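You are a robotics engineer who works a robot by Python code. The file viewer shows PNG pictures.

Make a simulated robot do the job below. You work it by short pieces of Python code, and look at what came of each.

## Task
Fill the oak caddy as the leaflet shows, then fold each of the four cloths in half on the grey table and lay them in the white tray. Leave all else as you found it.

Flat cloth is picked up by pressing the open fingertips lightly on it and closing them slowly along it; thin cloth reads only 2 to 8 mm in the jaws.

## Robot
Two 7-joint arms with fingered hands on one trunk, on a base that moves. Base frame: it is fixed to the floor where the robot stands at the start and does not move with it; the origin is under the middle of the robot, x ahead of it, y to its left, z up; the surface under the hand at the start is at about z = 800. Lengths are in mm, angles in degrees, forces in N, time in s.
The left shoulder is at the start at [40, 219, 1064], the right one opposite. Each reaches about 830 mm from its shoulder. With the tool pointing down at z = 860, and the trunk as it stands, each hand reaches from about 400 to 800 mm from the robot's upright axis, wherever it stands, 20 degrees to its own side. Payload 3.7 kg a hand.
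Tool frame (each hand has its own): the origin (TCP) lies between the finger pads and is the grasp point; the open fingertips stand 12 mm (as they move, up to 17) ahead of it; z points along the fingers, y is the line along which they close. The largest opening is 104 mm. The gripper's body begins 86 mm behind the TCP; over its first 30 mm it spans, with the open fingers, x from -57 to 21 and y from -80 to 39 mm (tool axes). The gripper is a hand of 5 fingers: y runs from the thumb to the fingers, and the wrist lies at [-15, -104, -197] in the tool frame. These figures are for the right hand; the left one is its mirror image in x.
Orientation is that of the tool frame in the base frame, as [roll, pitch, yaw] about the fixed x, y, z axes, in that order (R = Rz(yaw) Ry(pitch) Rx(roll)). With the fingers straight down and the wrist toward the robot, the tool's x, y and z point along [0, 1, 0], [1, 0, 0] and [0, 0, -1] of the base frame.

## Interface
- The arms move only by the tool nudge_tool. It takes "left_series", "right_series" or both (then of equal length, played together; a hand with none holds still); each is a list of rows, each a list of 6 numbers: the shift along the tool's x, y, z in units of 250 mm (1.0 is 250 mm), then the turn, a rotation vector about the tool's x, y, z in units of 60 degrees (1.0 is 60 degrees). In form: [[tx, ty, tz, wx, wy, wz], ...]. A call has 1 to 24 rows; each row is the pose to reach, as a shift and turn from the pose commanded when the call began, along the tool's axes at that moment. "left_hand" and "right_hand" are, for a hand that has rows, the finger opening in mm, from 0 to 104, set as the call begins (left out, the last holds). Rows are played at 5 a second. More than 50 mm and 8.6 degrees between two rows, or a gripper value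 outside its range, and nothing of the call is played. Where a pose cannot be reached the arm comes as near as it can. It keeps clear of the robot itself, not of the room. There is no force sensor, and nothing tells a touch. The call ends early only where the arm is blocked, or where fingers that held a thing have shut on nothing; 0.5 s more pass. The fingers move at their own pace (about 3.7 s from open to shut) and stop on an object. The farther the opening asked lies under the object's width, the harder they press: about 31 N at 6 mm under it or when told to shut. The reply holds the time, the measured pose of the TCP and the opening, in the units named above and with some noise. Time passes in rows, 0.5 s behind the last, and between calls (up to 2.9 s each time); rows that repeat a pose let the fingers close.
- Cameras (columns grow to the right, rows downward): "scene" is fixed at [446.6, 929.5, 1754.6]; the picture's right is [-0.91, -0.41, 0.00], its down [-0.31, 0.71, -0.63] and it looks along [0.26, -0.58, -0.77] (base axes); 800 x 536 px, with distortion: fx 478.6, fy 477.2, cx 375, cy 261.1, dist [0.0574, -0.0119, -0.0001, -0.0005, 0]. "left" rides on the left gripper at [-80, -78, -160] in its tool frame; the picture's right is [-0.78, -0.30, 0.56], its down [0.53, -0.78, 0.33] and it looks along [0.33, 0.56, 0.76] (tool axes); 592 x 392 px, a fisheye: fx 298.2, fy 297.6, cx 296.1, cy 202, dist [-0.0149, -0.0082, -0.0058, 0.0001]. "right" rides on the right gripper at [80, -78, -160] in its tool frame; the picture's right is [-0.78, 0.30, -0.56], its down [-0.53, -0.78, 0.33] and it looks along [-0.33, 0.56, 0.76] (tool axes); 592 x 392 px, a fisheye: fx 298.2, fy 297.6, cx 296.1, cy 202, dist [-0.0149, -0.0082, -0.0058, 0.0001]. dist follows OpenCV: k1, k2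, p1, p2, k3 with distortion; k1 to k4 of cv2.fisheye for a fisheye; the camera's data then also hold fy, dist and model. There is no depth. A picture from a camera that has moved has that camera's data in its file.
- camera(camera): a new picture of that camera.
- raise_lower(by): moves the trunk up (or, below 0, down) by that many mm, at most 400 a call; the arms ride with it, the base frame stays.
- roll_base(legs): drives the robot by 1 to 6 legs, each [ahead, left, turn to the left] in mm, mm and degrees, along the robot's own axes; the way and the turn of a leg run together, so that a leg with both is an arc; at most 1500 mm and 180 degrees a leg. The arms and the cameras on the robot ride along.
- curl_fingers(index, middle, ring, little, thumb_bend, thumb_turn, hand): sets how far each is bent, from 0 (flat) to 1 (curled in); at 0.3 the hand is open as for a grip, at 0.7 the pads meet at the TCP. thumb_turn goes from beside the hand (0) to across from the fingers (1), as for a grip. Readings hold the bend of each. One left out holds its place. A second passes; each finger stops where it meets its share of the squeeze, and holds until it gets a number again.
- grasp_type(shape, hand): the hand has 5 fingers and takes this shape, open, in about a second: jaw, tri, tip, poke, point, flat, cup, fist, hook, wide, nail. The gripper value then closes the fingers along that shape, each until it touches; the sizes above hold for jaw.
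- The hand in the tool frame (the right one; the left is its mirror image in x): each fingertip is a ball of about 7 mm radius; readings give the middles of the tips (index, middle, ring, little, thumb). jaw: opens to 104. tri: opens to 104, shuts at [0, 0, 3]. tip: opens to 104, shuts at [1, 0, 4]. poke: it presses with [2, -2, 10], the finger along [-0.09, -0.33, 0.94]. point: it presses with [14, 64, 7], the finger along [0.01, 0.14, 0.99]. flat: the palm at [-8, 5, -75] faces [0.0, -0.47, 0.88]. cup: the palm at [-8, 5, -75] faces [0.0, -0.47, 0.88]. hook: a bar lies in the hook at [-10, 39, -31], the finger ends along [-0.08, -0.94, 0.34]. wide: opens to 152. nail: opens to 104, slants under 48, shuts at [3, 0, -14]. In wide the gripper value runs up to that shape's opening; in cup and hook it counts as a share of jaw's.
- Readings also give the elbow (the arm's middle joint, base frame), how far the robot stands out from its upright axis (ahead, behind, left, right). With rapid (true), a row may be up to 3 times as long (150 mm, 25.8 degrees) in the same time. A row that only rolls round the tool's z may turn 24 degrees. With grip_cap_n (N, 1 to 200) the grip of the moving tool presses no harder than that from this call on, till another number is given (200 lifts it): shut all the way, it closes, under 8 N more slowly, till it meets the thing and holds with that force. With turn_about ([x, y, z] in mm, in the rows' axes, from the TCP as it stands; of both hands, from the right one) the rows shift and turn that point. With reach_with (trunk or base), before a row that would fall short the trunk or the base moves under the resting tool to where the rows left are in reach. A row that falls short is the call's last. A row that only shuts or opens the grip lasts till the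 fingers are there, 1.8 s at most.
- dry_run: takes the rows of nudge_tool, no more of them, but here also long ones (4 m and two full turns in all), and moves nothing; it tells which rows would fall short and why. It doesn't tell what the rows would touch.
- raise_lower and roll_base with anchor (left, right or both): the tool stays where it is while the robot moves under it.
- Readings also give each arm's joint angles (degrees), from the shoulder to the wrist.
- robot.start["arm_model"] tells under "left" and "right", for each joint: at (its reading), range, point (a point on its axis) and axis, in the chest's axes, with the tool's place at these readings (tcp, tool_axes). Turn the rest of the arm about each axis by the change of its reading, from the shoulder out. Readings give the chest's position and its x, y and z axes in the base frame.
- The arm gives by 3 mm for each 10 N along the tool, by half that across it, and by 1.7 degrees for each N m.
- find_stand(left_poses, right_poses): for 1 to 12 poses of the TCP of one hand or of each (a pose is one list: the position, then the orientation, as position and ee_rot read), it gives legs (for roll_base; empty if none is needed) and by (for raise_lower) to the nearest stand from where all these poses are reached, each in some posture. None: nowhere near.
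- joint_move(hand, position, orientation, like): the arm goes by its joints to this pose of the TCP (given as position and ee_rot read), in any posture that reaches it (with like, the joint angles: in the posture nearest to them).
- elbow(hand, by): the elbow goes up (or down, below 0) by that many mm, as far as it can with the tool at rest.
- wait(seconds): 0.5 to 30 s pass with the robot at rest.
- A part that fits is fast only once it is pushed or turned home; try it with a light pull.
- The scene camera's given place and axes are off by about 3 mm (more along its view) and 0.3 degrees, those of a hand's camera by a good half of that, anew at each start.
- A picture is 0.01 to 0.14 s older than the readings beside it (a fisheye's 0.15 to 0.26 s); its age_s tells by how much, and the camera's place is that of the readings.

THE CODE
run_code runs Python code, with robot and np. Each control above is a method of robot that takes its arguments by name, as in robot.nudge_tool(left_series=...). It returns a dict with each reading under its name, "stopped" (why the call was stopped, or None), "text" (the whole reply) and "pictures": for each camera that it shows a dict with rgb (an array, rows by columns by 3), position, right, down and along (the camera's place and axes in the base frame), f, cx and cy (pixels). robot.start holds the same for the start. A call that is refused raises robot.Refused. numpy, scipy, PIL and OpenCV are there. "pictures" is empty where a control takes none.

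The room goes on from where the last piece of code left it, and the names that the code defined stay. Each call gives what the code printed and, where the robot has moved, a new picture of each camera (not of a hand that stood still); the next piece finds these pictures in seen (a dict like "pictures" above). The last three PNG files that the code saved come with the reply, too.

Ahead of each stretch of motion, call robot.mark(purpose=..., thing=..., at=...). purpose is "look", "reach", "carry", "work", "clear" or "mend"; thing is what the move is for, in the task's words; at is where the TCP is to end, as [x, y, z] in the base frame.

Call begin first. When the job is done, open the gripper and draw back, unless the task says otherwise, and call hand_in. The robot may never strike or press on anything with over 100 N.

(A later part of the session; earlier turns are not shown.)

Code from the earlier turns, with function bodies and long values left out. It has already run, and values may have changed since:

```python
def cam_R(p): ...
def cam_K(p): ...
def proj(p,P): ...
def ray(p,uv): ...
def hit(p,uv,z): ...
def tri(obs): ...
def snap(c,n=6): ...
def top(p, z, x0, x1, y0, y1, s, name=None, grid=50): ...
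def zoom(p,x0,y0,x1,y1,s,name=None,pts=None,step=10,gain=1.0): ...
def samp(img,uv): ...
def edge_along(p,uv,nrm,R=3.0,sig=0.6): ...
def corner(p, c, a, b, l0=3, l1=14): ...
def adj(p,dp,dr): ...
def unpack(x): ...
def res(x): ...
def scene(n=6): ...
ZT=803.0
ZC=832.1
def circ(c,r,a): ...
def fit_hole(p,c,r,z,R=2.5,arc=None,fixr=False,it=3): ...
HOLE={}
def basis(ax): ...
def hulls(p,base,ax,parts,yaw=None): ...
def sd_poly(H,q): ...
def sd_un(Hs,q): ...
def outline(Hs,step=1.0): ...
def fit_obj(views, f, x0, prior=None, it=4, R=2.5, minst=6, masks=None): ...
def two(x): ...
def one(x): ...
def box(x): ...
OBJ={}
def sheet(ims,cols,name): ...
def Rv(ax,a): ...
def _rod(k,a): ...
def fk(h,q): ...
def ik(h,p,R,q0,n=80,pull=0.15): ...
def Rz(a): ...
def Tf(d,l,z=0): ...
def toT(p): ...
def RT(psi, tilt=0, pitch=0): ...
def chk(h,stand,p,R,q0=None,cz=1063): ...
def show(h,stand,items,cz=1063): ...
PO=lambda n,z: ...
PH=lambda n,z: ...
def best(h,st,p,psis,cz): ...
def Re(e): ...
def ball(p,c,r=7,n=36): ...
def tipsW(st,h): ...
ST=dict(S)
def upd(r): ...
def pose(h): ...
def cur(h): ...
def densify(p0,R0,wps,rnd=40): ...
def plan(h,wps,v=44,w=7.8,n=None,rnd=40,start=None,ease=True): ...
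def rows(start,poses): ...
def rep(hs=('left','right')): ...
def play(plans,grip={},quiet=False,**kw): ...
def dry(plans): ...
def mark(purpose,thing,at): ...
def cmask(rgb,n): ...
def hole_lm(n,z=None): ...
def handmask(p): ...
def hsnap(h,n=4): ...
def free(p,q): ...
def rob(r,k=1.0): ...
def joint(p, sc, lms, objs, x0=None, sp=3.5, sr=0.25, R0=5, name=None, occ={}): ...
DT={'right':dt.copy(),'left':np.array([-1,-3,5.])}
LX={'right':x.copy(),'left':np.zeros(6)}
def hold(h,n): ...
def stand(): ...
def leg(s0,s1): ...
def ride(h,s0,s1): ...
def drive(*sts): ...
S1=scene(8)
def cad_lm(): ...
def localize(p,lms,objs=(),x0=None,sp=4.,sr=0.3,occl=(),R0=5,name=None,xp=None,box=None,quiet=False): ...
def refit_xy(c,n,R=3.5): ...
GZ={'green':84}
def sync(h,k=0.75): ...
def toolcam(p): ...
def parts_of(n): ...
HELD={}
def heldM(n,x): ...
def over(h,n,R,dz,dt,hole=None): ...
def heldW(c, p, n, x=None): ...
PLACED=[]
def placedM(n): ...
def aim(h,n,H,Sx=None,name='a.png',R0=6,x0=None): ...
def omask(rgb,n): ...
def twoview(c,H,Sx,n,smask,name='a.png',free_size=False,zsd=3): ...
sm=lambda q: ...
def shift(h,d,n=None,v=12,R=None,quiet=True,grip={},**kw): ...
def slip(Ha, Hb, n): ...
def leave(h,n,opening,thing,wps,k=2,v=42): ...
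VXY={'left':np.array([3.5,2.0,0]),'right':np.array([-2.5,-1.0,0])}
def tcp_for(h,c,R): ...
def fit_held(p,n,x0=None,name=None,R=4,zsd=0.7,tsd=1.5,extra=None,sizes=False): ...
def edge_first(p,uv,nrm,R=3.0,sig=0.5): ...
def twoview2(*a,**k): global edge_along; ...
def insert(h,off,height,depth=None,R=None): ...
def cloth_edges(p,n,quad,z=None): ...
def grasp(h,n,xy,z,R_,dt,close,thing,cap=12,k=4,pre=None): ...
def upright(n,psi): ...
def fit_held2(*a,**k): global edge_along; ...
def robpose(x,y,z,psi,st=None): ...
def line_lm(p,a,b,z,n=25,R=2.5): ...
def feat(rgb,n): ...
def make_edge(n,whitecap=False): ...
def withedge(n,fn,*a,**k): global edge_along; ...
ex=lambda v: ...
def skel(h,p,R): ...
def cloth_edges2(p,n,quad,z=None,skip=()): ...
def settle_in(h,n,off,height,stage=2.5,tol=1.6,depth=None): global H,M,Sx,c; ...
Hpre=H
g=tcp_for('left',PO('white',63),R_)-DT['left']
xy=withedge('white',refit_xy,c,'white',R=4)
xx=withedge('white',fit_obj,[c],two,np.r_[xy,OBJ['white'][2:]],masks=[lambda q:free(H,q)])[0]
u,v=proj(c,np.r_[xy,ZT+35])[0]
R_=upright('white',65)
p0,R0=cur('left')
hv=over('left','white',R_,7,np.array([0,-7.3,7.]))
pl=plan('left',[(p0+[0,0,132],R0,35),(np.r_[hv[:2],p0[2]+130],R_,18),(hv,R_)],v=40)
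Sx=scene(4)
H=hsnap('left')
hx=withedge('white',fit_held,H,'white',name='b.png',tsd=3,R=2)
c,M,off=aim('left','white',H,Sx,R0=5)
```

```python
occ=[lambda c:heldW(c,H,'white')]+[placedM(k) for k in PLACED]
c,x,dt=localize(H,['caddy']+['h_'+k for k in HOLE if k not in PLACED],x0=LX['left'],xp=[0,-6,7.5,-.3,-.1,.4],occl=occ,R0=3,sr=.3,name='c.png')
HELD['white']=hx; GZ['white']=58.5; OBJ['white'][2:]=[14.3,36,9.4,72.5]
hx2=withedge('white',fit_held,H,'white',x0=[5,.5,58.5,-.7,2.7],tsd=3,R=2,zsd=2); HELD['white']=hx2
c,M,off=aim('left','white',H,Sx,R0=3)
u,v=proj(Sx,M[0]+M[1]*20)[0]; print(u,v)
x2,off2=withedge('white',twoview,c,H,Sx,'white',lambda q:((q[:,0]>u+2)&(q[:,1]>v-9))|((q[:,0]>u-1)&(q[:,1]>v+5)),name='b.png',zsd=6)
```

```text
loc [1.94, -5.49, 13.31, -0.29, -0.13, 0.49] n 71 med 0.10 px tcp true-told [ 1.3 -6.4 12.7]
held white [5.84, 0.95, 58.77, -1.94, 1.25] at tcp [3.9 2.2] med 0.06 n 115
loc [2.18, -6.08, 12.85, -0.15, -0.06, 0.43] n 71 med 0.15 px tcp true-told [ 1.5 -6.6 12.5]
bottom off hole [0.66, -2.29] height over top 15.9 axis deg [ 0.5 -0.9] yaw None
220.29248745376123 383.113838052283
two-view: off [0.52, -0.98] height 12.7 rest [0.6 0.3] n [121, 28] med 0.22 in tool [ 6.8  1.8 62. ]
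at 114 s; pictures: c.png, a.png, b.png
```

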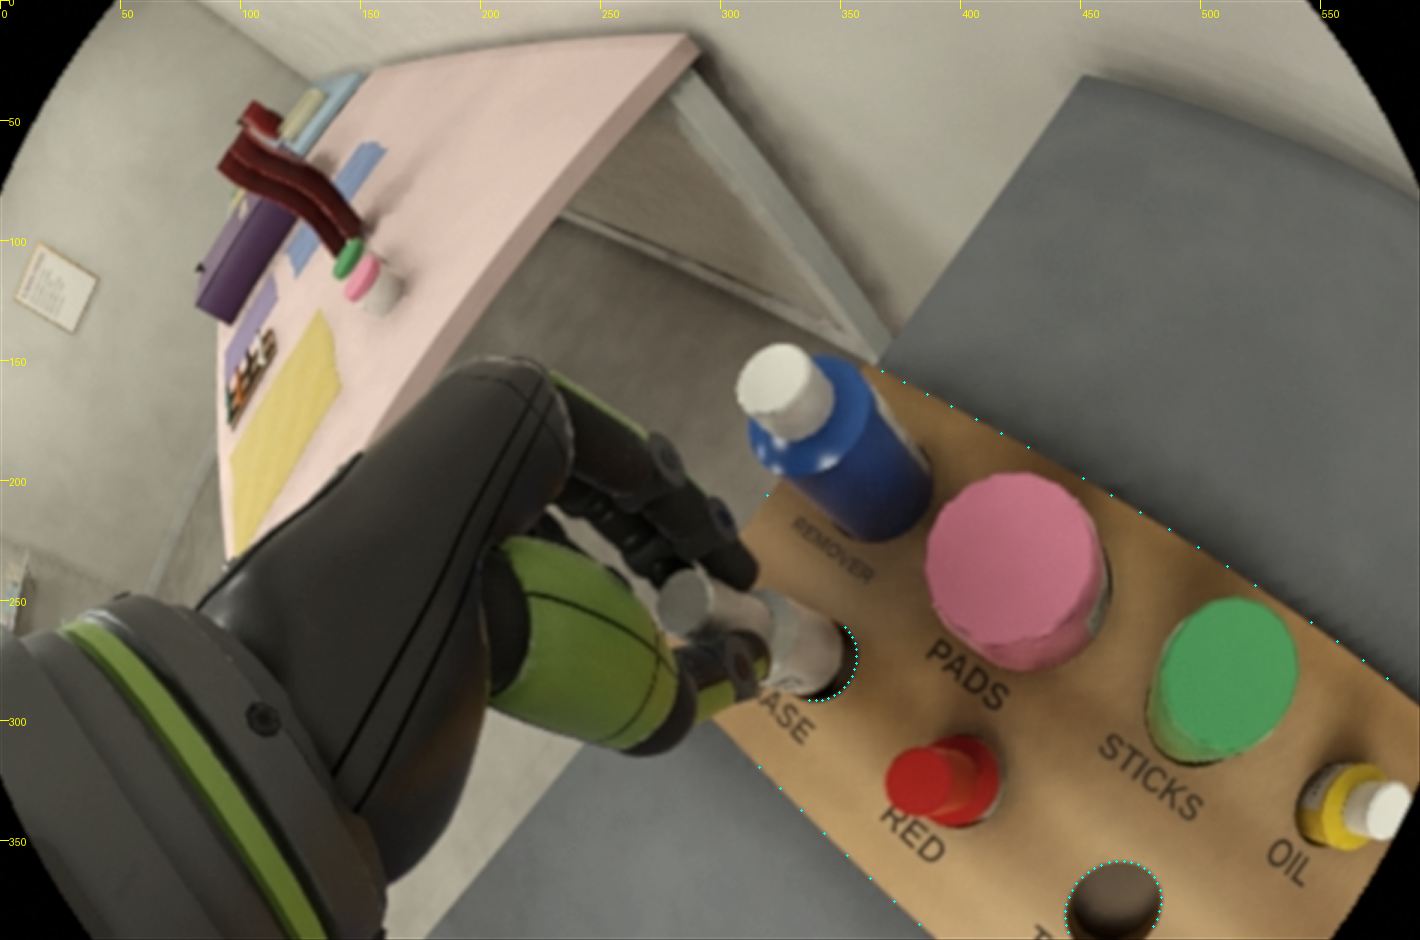

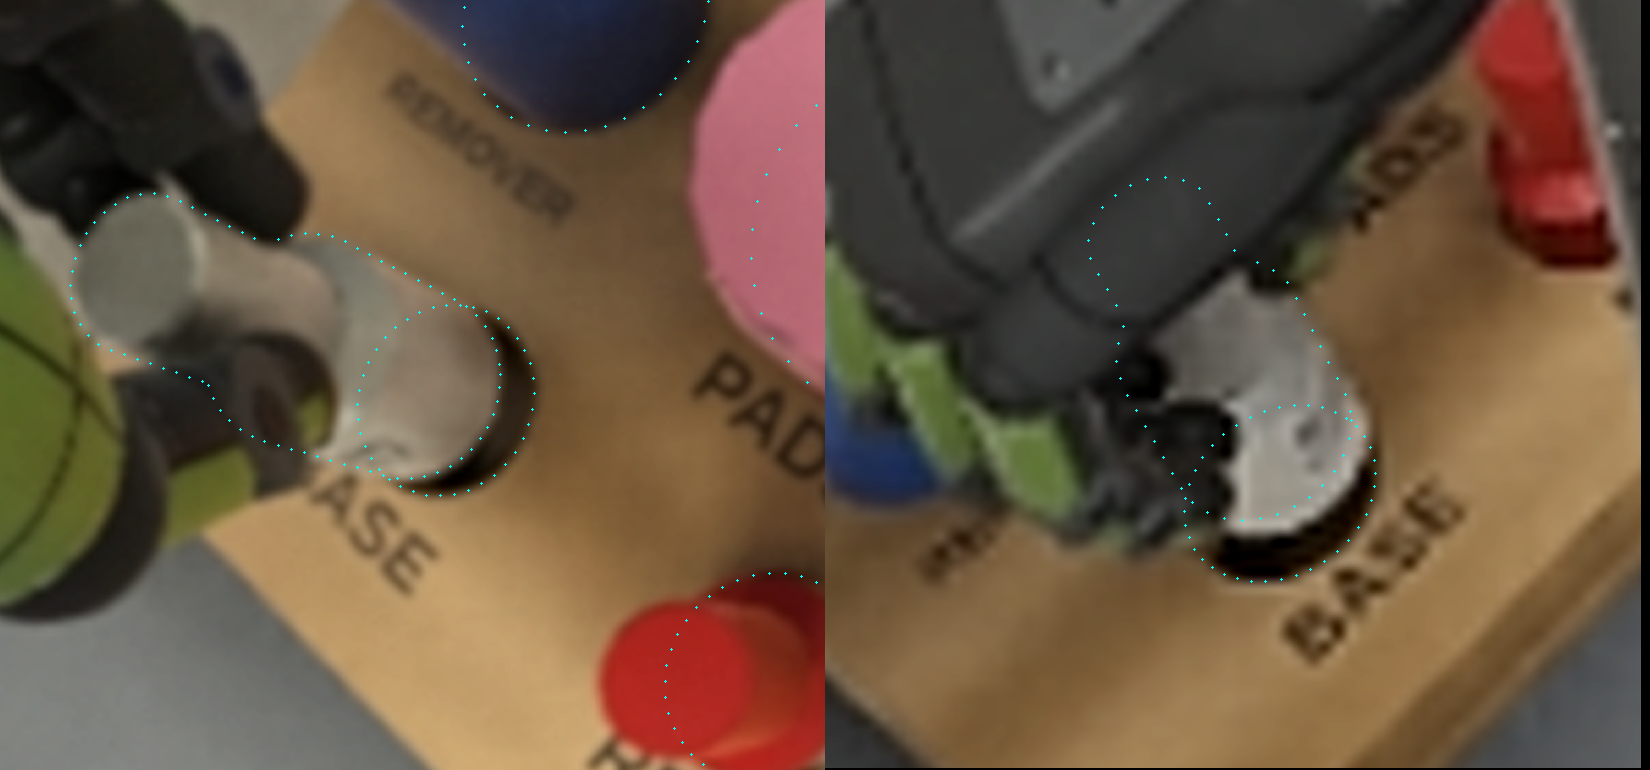

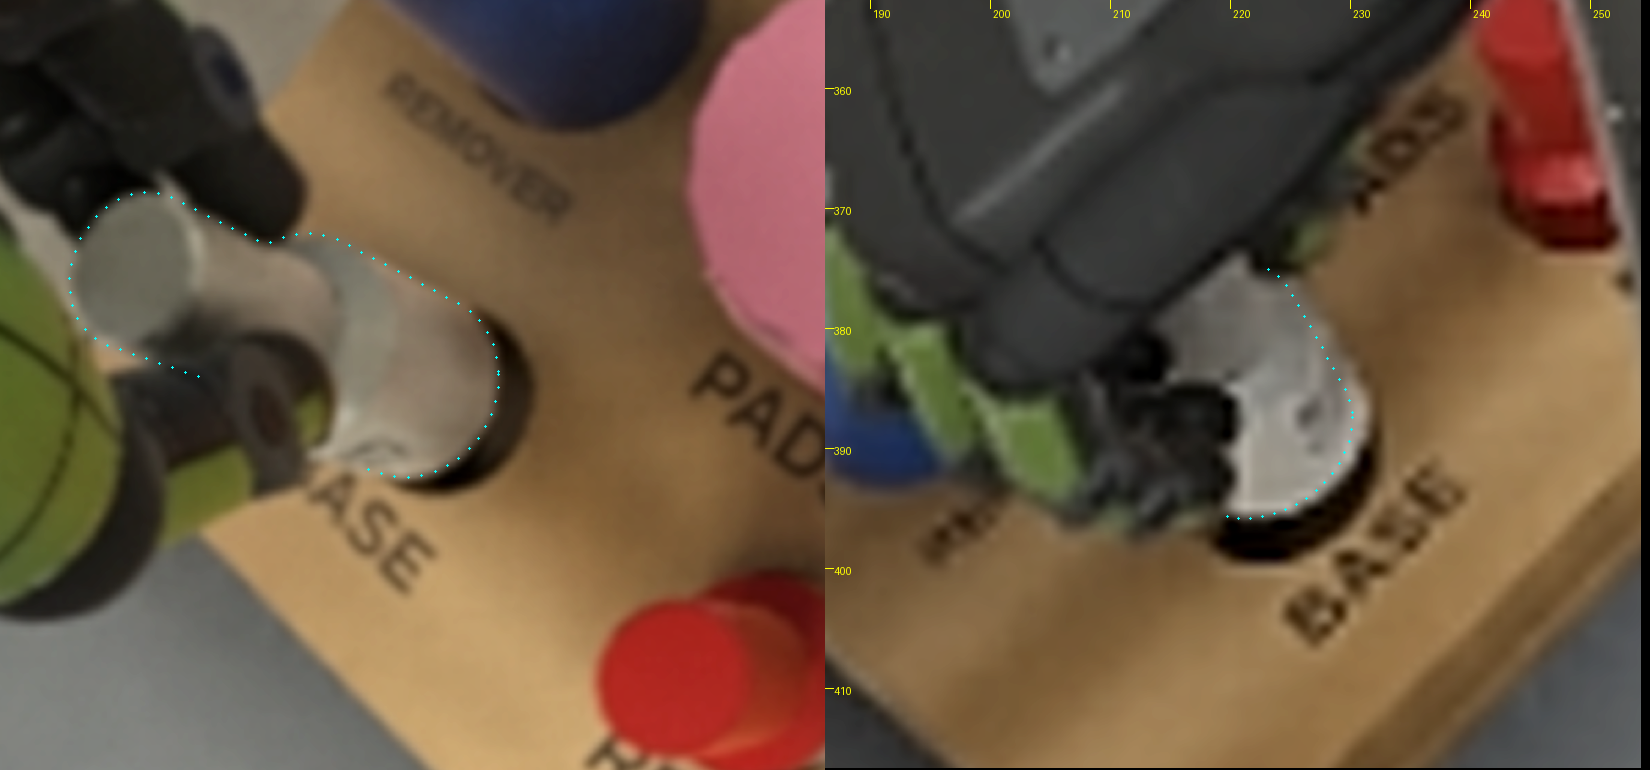

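```python
H_old=H; H=hsnap('left',6); Sx=scene(8)
print(np.abs(H['rgb'].astype(int)-H_old['rgb']).mean(), H['position'],H_old['position'])
c,M,off=aim('left','white',H,Sx,R0=4)
u,v=proj(Sx,M[0]+M[1]*20)[0]
x2,off2=withedge('white',twoview,c,H,Sx,'white',lambda q:((q[:,0]>u+2)&(q[:,1]>v-7))|((q[:,0]>u-1)&(q[:,1]>v+5)),name='b.png',zsd=6)
for k in('white','black'):
    cc_,rr_,sd,e=fit_hole(Sx,HOLE[k][0],HOLE[k][1],ZC,arc=(100,230) if k=='white' else None,fixr=True,R=1.2); print(k,cc_-HOLE[k][0])
```

```text
2.269803445026659 [ 899.4  564.8 1052.9] [ 899.4  564.8 1052.9]
loc [2.18, -6.08, 12.85, -0.15, -0.06, 0.43] n 71 med 0.14 px tcp true-told [ 1.5 -6.6 12.6]
bottom off hole [0.66, -2.3] height over top 15.9 axis deg [ 0.5 -0.9] yaw None
two-view: off [0.65, -1.94] height 15.0 rest [ 0.4 -0.4] n [121, 23] med 0.20 in tool [ 6.1  1.2 59.7]
white [0.2 0. ]
black [ 0. -0.]
at 114 s; pictures: a.png, b.png
```

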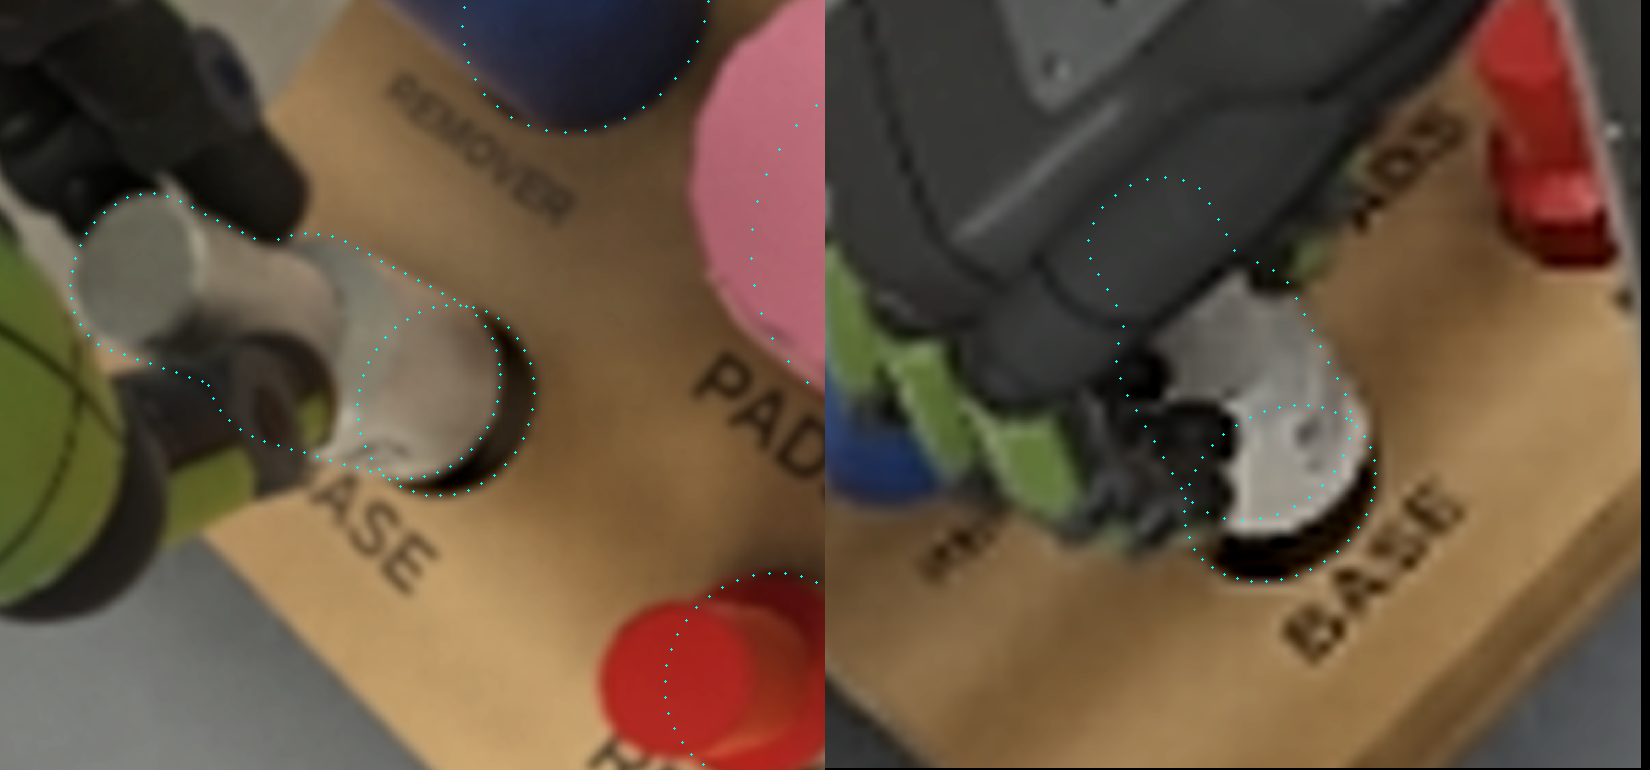

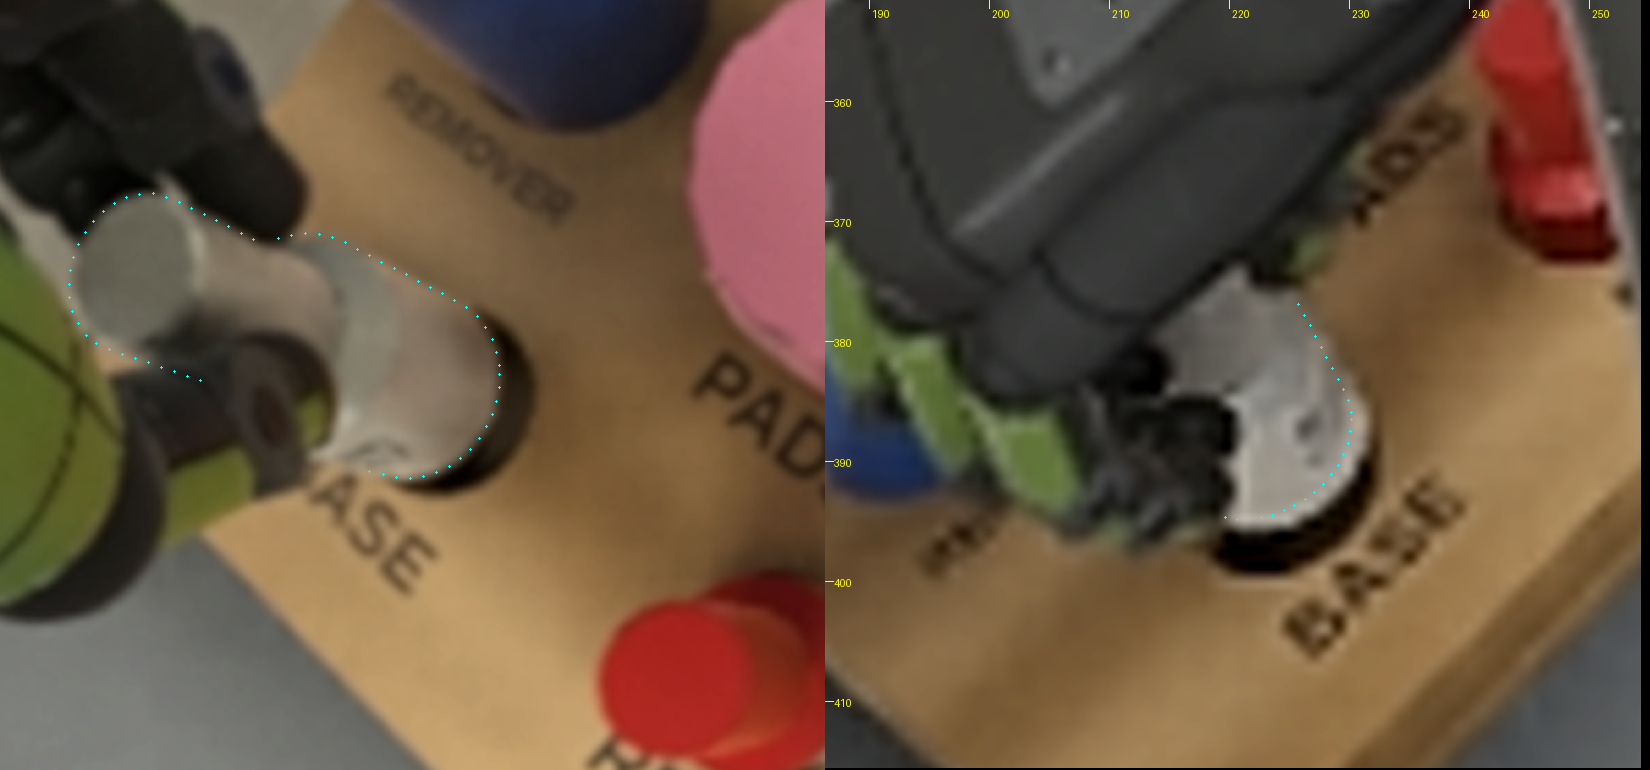

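```python
GZ['white']=61; HELD['white']=withedge('white',fit_held,H,'white',x0=[6.4,1.5,61,-1,2],tsd=3,R=2,zsd=.3)
shift('left',[-0.2,0.8,-8],n=2)
Ha=hsnap('left',1); Sx=scene(8); H=hsnap('left',6)
c,M,off=aim('left','white',H,Sx,R0=4)
u,v=proj(Sx,M[0]+M[1]*20)[0]
x2,off2=withedge('white',twoview,c,H,Sx,'white',lambda q:((q[:,0]>u+2)&(q[:,1]>v-7))|((q[:,0]>u-1)&(q[:,1]>v+5)),name='b.png',zsd=6)
sheet([zoom(H,300,235,375,305,11,gain=1.5,step=0),zoom(Sx,208,372,240,402,26,gain=1.4,step=0)],2,'c.png')
```

```text
held white [6.5, 1.59, 60.99, -1.47, 1.88] at tcp [4.9 3.6] med 0.06 n 113
loc [2.09, -7.06, 8.66, -0.27, -0.04, 0.33] n 48 med 0.25 px tcp true-told [ 1.6 -7.9  8.1]
bottom off hole [0.59, -1.47] height over top 1.4 axis deg [ 0.6 -0.1] yaw None
two-view: off [0.1, -1.83] height 2.7 rest [ 0.2 -0.9] n [112, 26] med 0.15 in tool [ 6.6  1.  59.7]
at 115 s; pictures: scene, left, a.png, b.png, c.png
```

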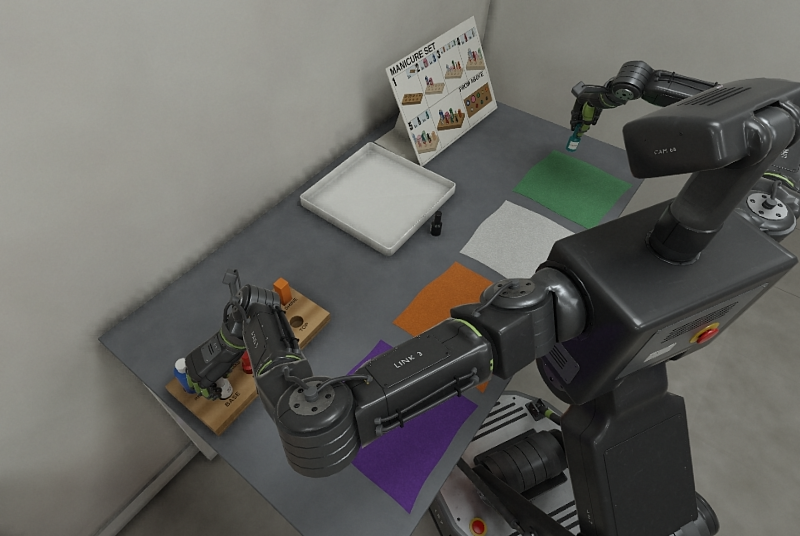

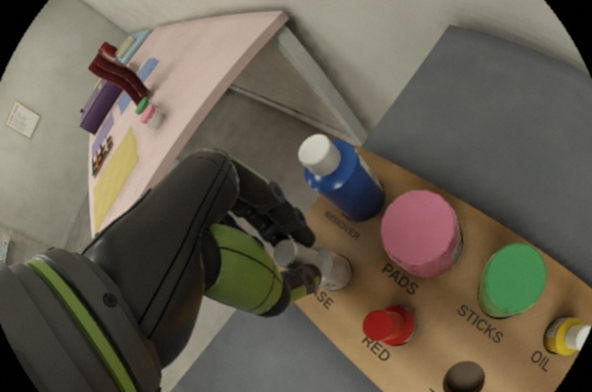

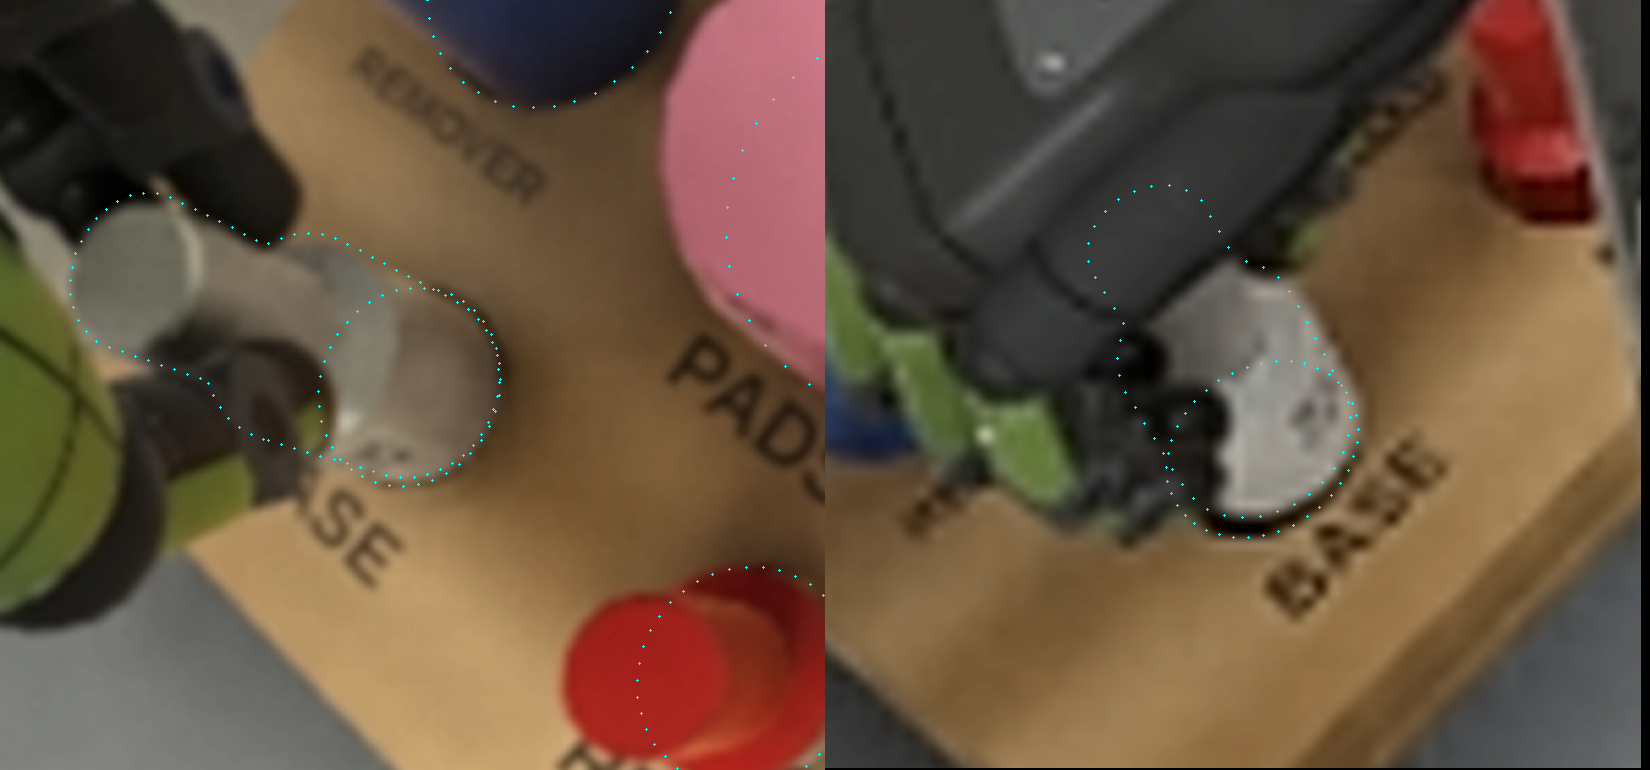

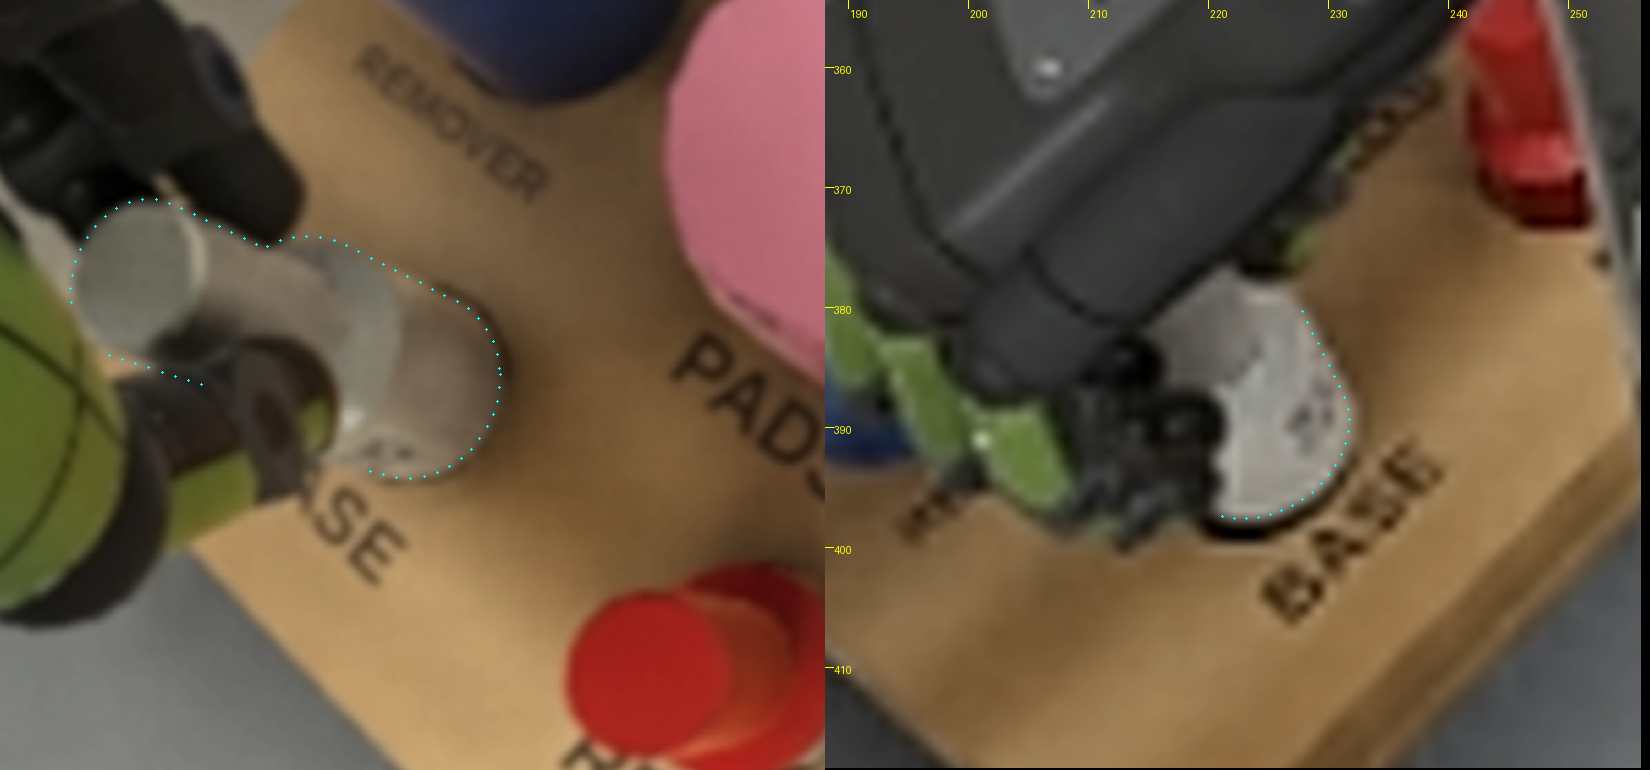

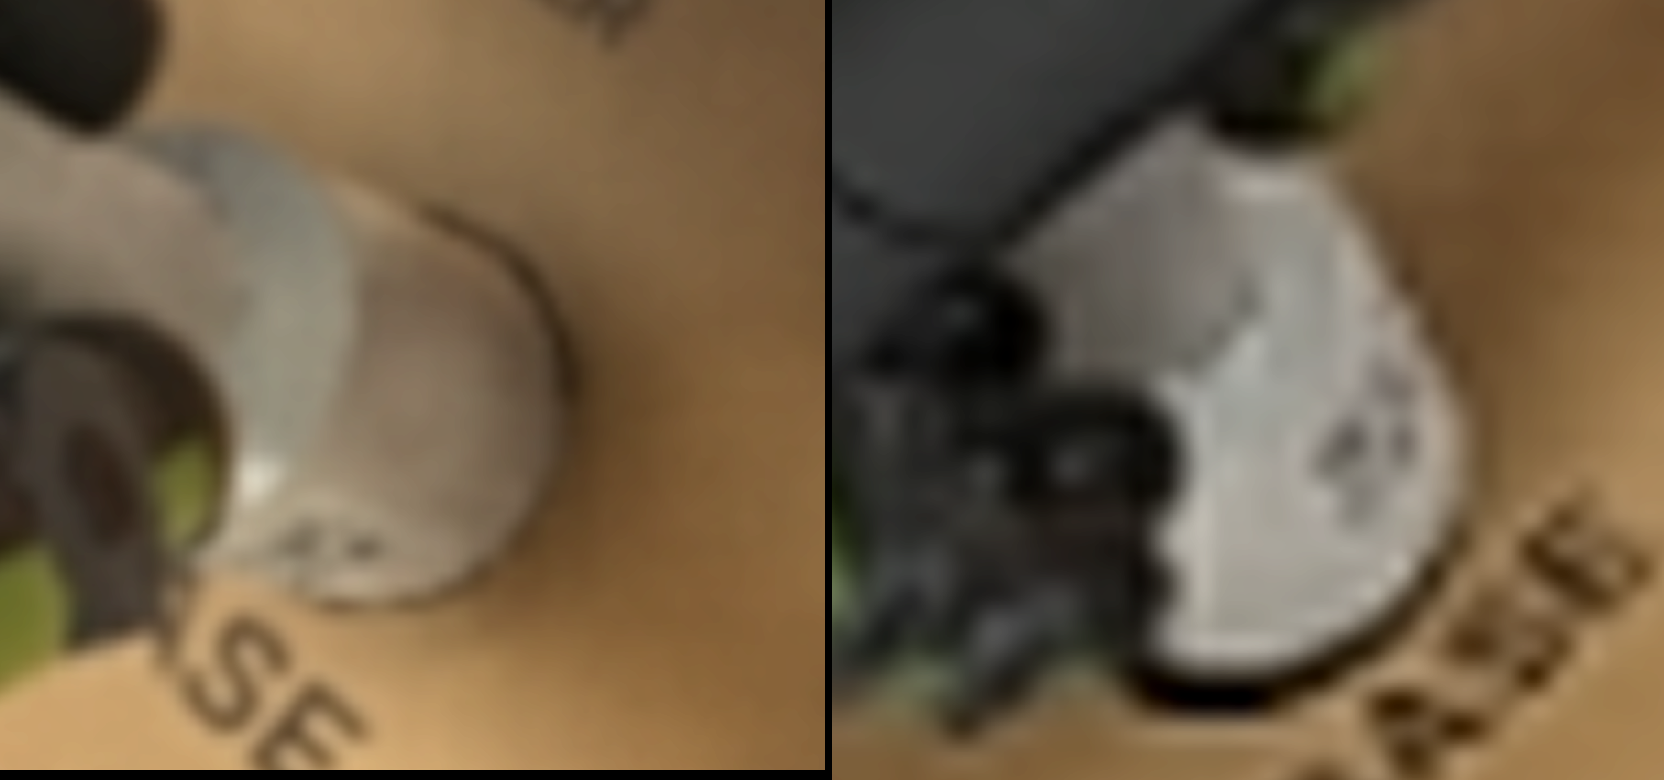

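```python
HELD['white']=np.array([6.6,1.15,60.2,-1.7,1.5]); GZ['white']=60.2
shift('left',[-0.3,1.7,0],n=1)
Ha=hsnap('left',1); Sx=scene(6); H=hsnap('left',5)
HELD['white']=withedge('white',fit_held,H,'white',tsd=3,R=1.5,zsd=.3)
c,M,off=aim('left','white',H,Sx,R0=3)
u,v=proj(Sx,M[0]+M[1]*20)[0]
x2,off2=withedge('white',twoview,c,H,Sx,'white',lambda q:((q[:,0]>u+2)&(q[:,1]>v-7))|((q[:,0]>u-1)&(q[:,1]>v+5)),name='b.png',zsd=6)
o=(off+off2)/2; ht=(M[0][2]+x2[2])/2-ZC
if np.linalg.norm(o)<0.9:
    Hpre=H; p,R=cur('left'); q=p+np.r_[-o*.7,0]
    play({'left':[(q+[0,0,z],R) for z in(-.5*ht,-(ht+2),-(ht+8),-(ht+14),-(ht+18),-(ht+19))]})
    Ha=hsnap('left',1); Sx=scene(3); H=hsnap('left'); c,M,off=aim('left','white',H,Sx,R0=3); slip(Hpre,H,'white')
```

```text
held white [6.95, 1.36, 60.2, -1.82, 0.92] at tcp [5.  2.3] med 0.06 n 105
loc [1.67, -7.36, 7.13, -0.27, -0.03, 0.35] n 47 med 0.15 px tcp true-told [ 1.1 -8.2  6.6]
bottom off hole [-0.32, -0.12] height over top 0.3 axis deg [ 0.3 -1. ] yaw None
two-view: off [-0.3, -0.7] height 1.7 rest [ 0.2 -1.4] n [111, 26] med 0.11 in tool [ 6.5  1.  58.8]
t 116.9 rows 6
left T [698.4 877.6 866.5] W [891.2 681.  866.5] psi 64.8 lean 1.9 grip 10.8 q [58, 100, -84, 100, 50, -71, 109]
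loc [1.54, -6.37, 6.94, -0.2, -0.01, 0.35] n 41 med 0.16 px tcp true-told [ 0.9 -7.   6.5]
bottom off hole [-0.94, 1.35] height over top -19.4 axis deg [ 0.3 -1.1] yaw None
slip px [0.2 0.1] score 0.98
at 117 s; pictures: scene, left, b.png, a.png
```

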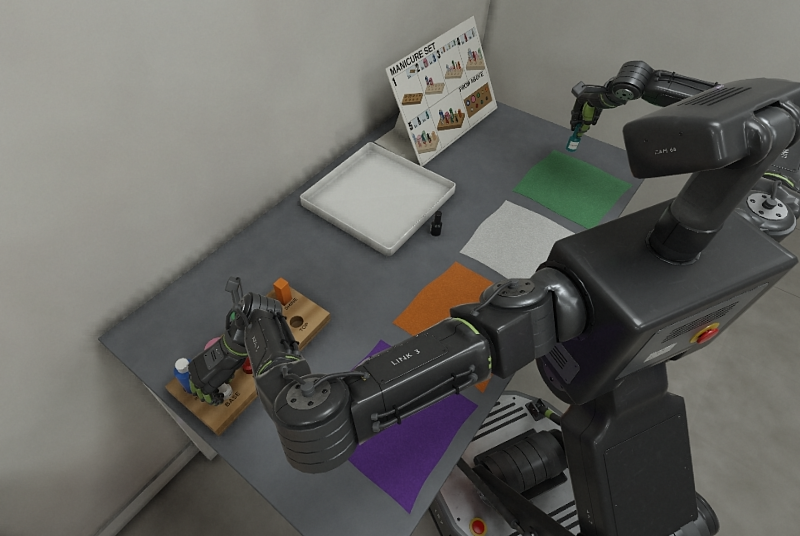

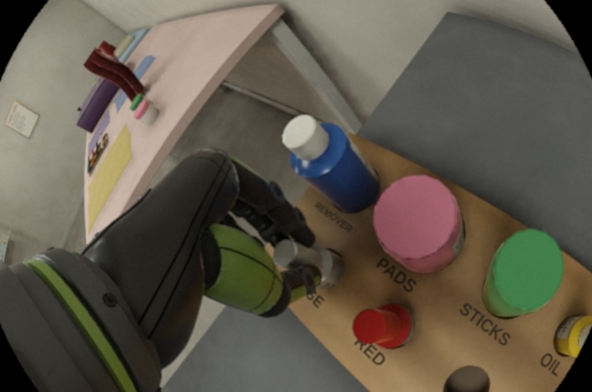

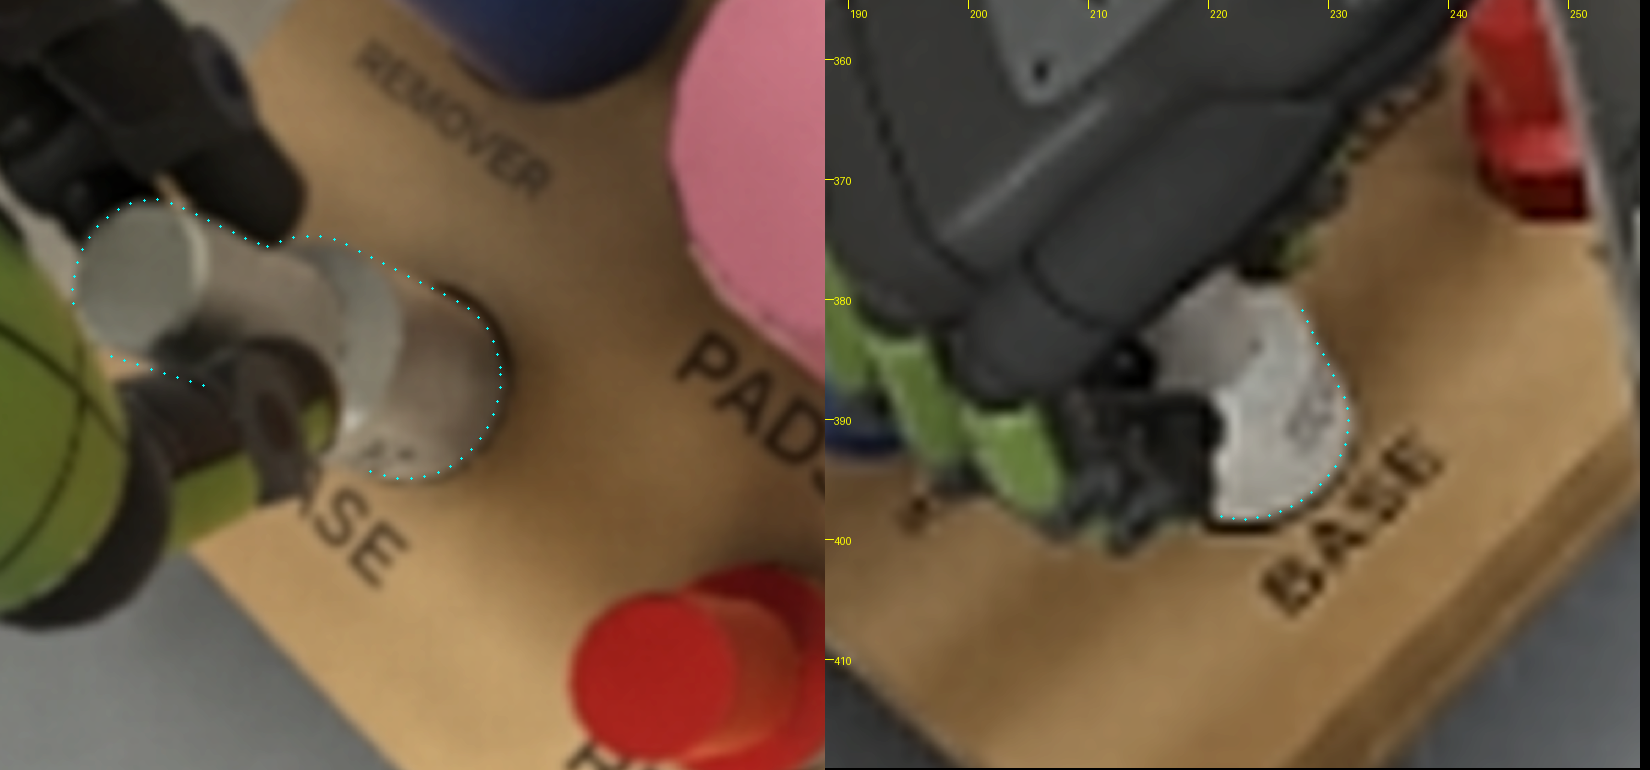

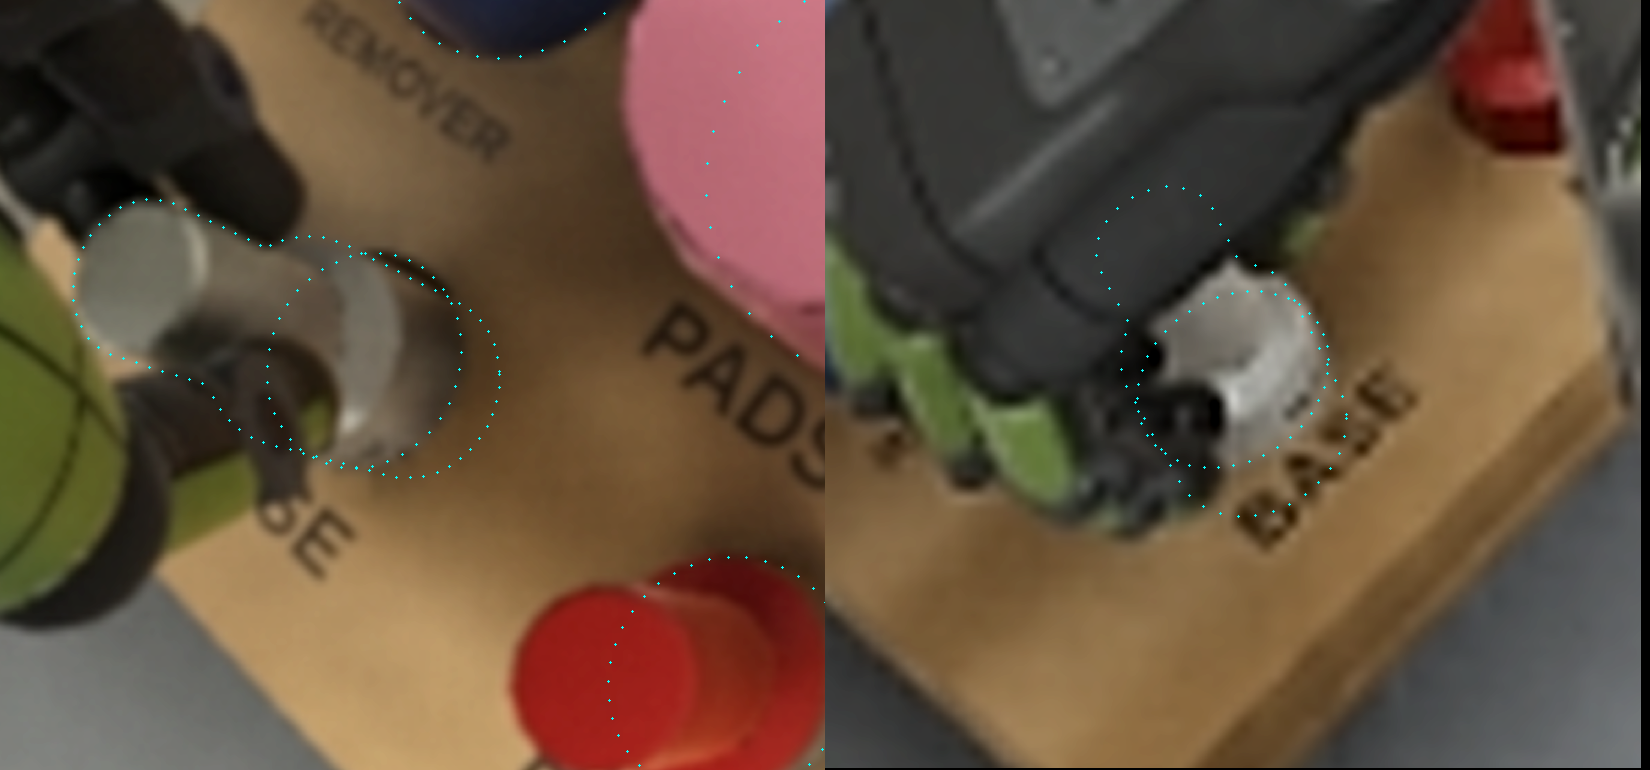

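```python
PLACED.append('white'); p0,R0=cur('left'); VXY['left']=np.array([3.9,2.6,0]); DT['left']=np.array([-1.5,0,7.5])
R_=RT(-35); g=tcp_for('left',PO('black',63),R_)-DT['left']; hv=g+[0,0,34]
mark('clear','white base coat bottle',p0+[0,0,78])
play({'left':hold('left',2)},{'left':28},quiet=True)
mark('reach','black top coat bottle',g)
pl=plan('left',[(p0+[0,0,82],R0,20),(hv+[0,0,36],R_,25),(hv,R_)],v=46); dry({'left':pl})
play({'left':pl},{'left':34}); sync('left')
Ha=hsnap('left',1); Sx=scene(3); H=hsnap('left')
c,x,dt=localize(H,['white','orange','green','leaf'],[],x0=[-1.3,.8,8,-.3,0,.45],xp=[-1.3,.8,8,-.3,0,.45],R0=6,name='a.png',sp=4,sr=.3)
xy=withedge('black',refit_xy,c,'black',R=4)
xx=withedge('black',fit_obj,[c],two,np.r_[xy,OBJ['black'][2:]],masks=[lambda q:free(H,q)])[0]; print(xx)
u,v=proj(c,np.r_[xy,ZT+35])[0]; zoom(H,u-60,v-50,u+60,v+50,7,'b.png',pts=outline(hulls(c,*two(xx)),2)[0],gain=1.8)
```

```text
every row is in reach
left fingertips at the last pose, as now bent (base frame): [[660.0, 43.0, 887.0], [673.0, 54.0, 888.0], [686.0, 65.0, 892.0], [698.0, 74.0, 904.0], [636.0, 80.0, 888.0]]
t 123.3 rows 19
left T [615.9 219.8 892.1] W [650.9  63.1 892.1] psi -34.8 lean 0.1 grip 32.7 q [71, 29, -80, 104, 39, -79, 68]
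loc [-0.8, 1.38, 7.68, -0.26, 0.0, 0.46] n 56 med 0.38 px tcp true-told [-0.8  1.6  7.7]
black xy [654.6  63.9] was [653.7  64.3] med 0.39 111
[653.7  63.6  13.3  51.1   9.   72.7]
at 123 s; pictures: scene, left, a.png, b.png
```

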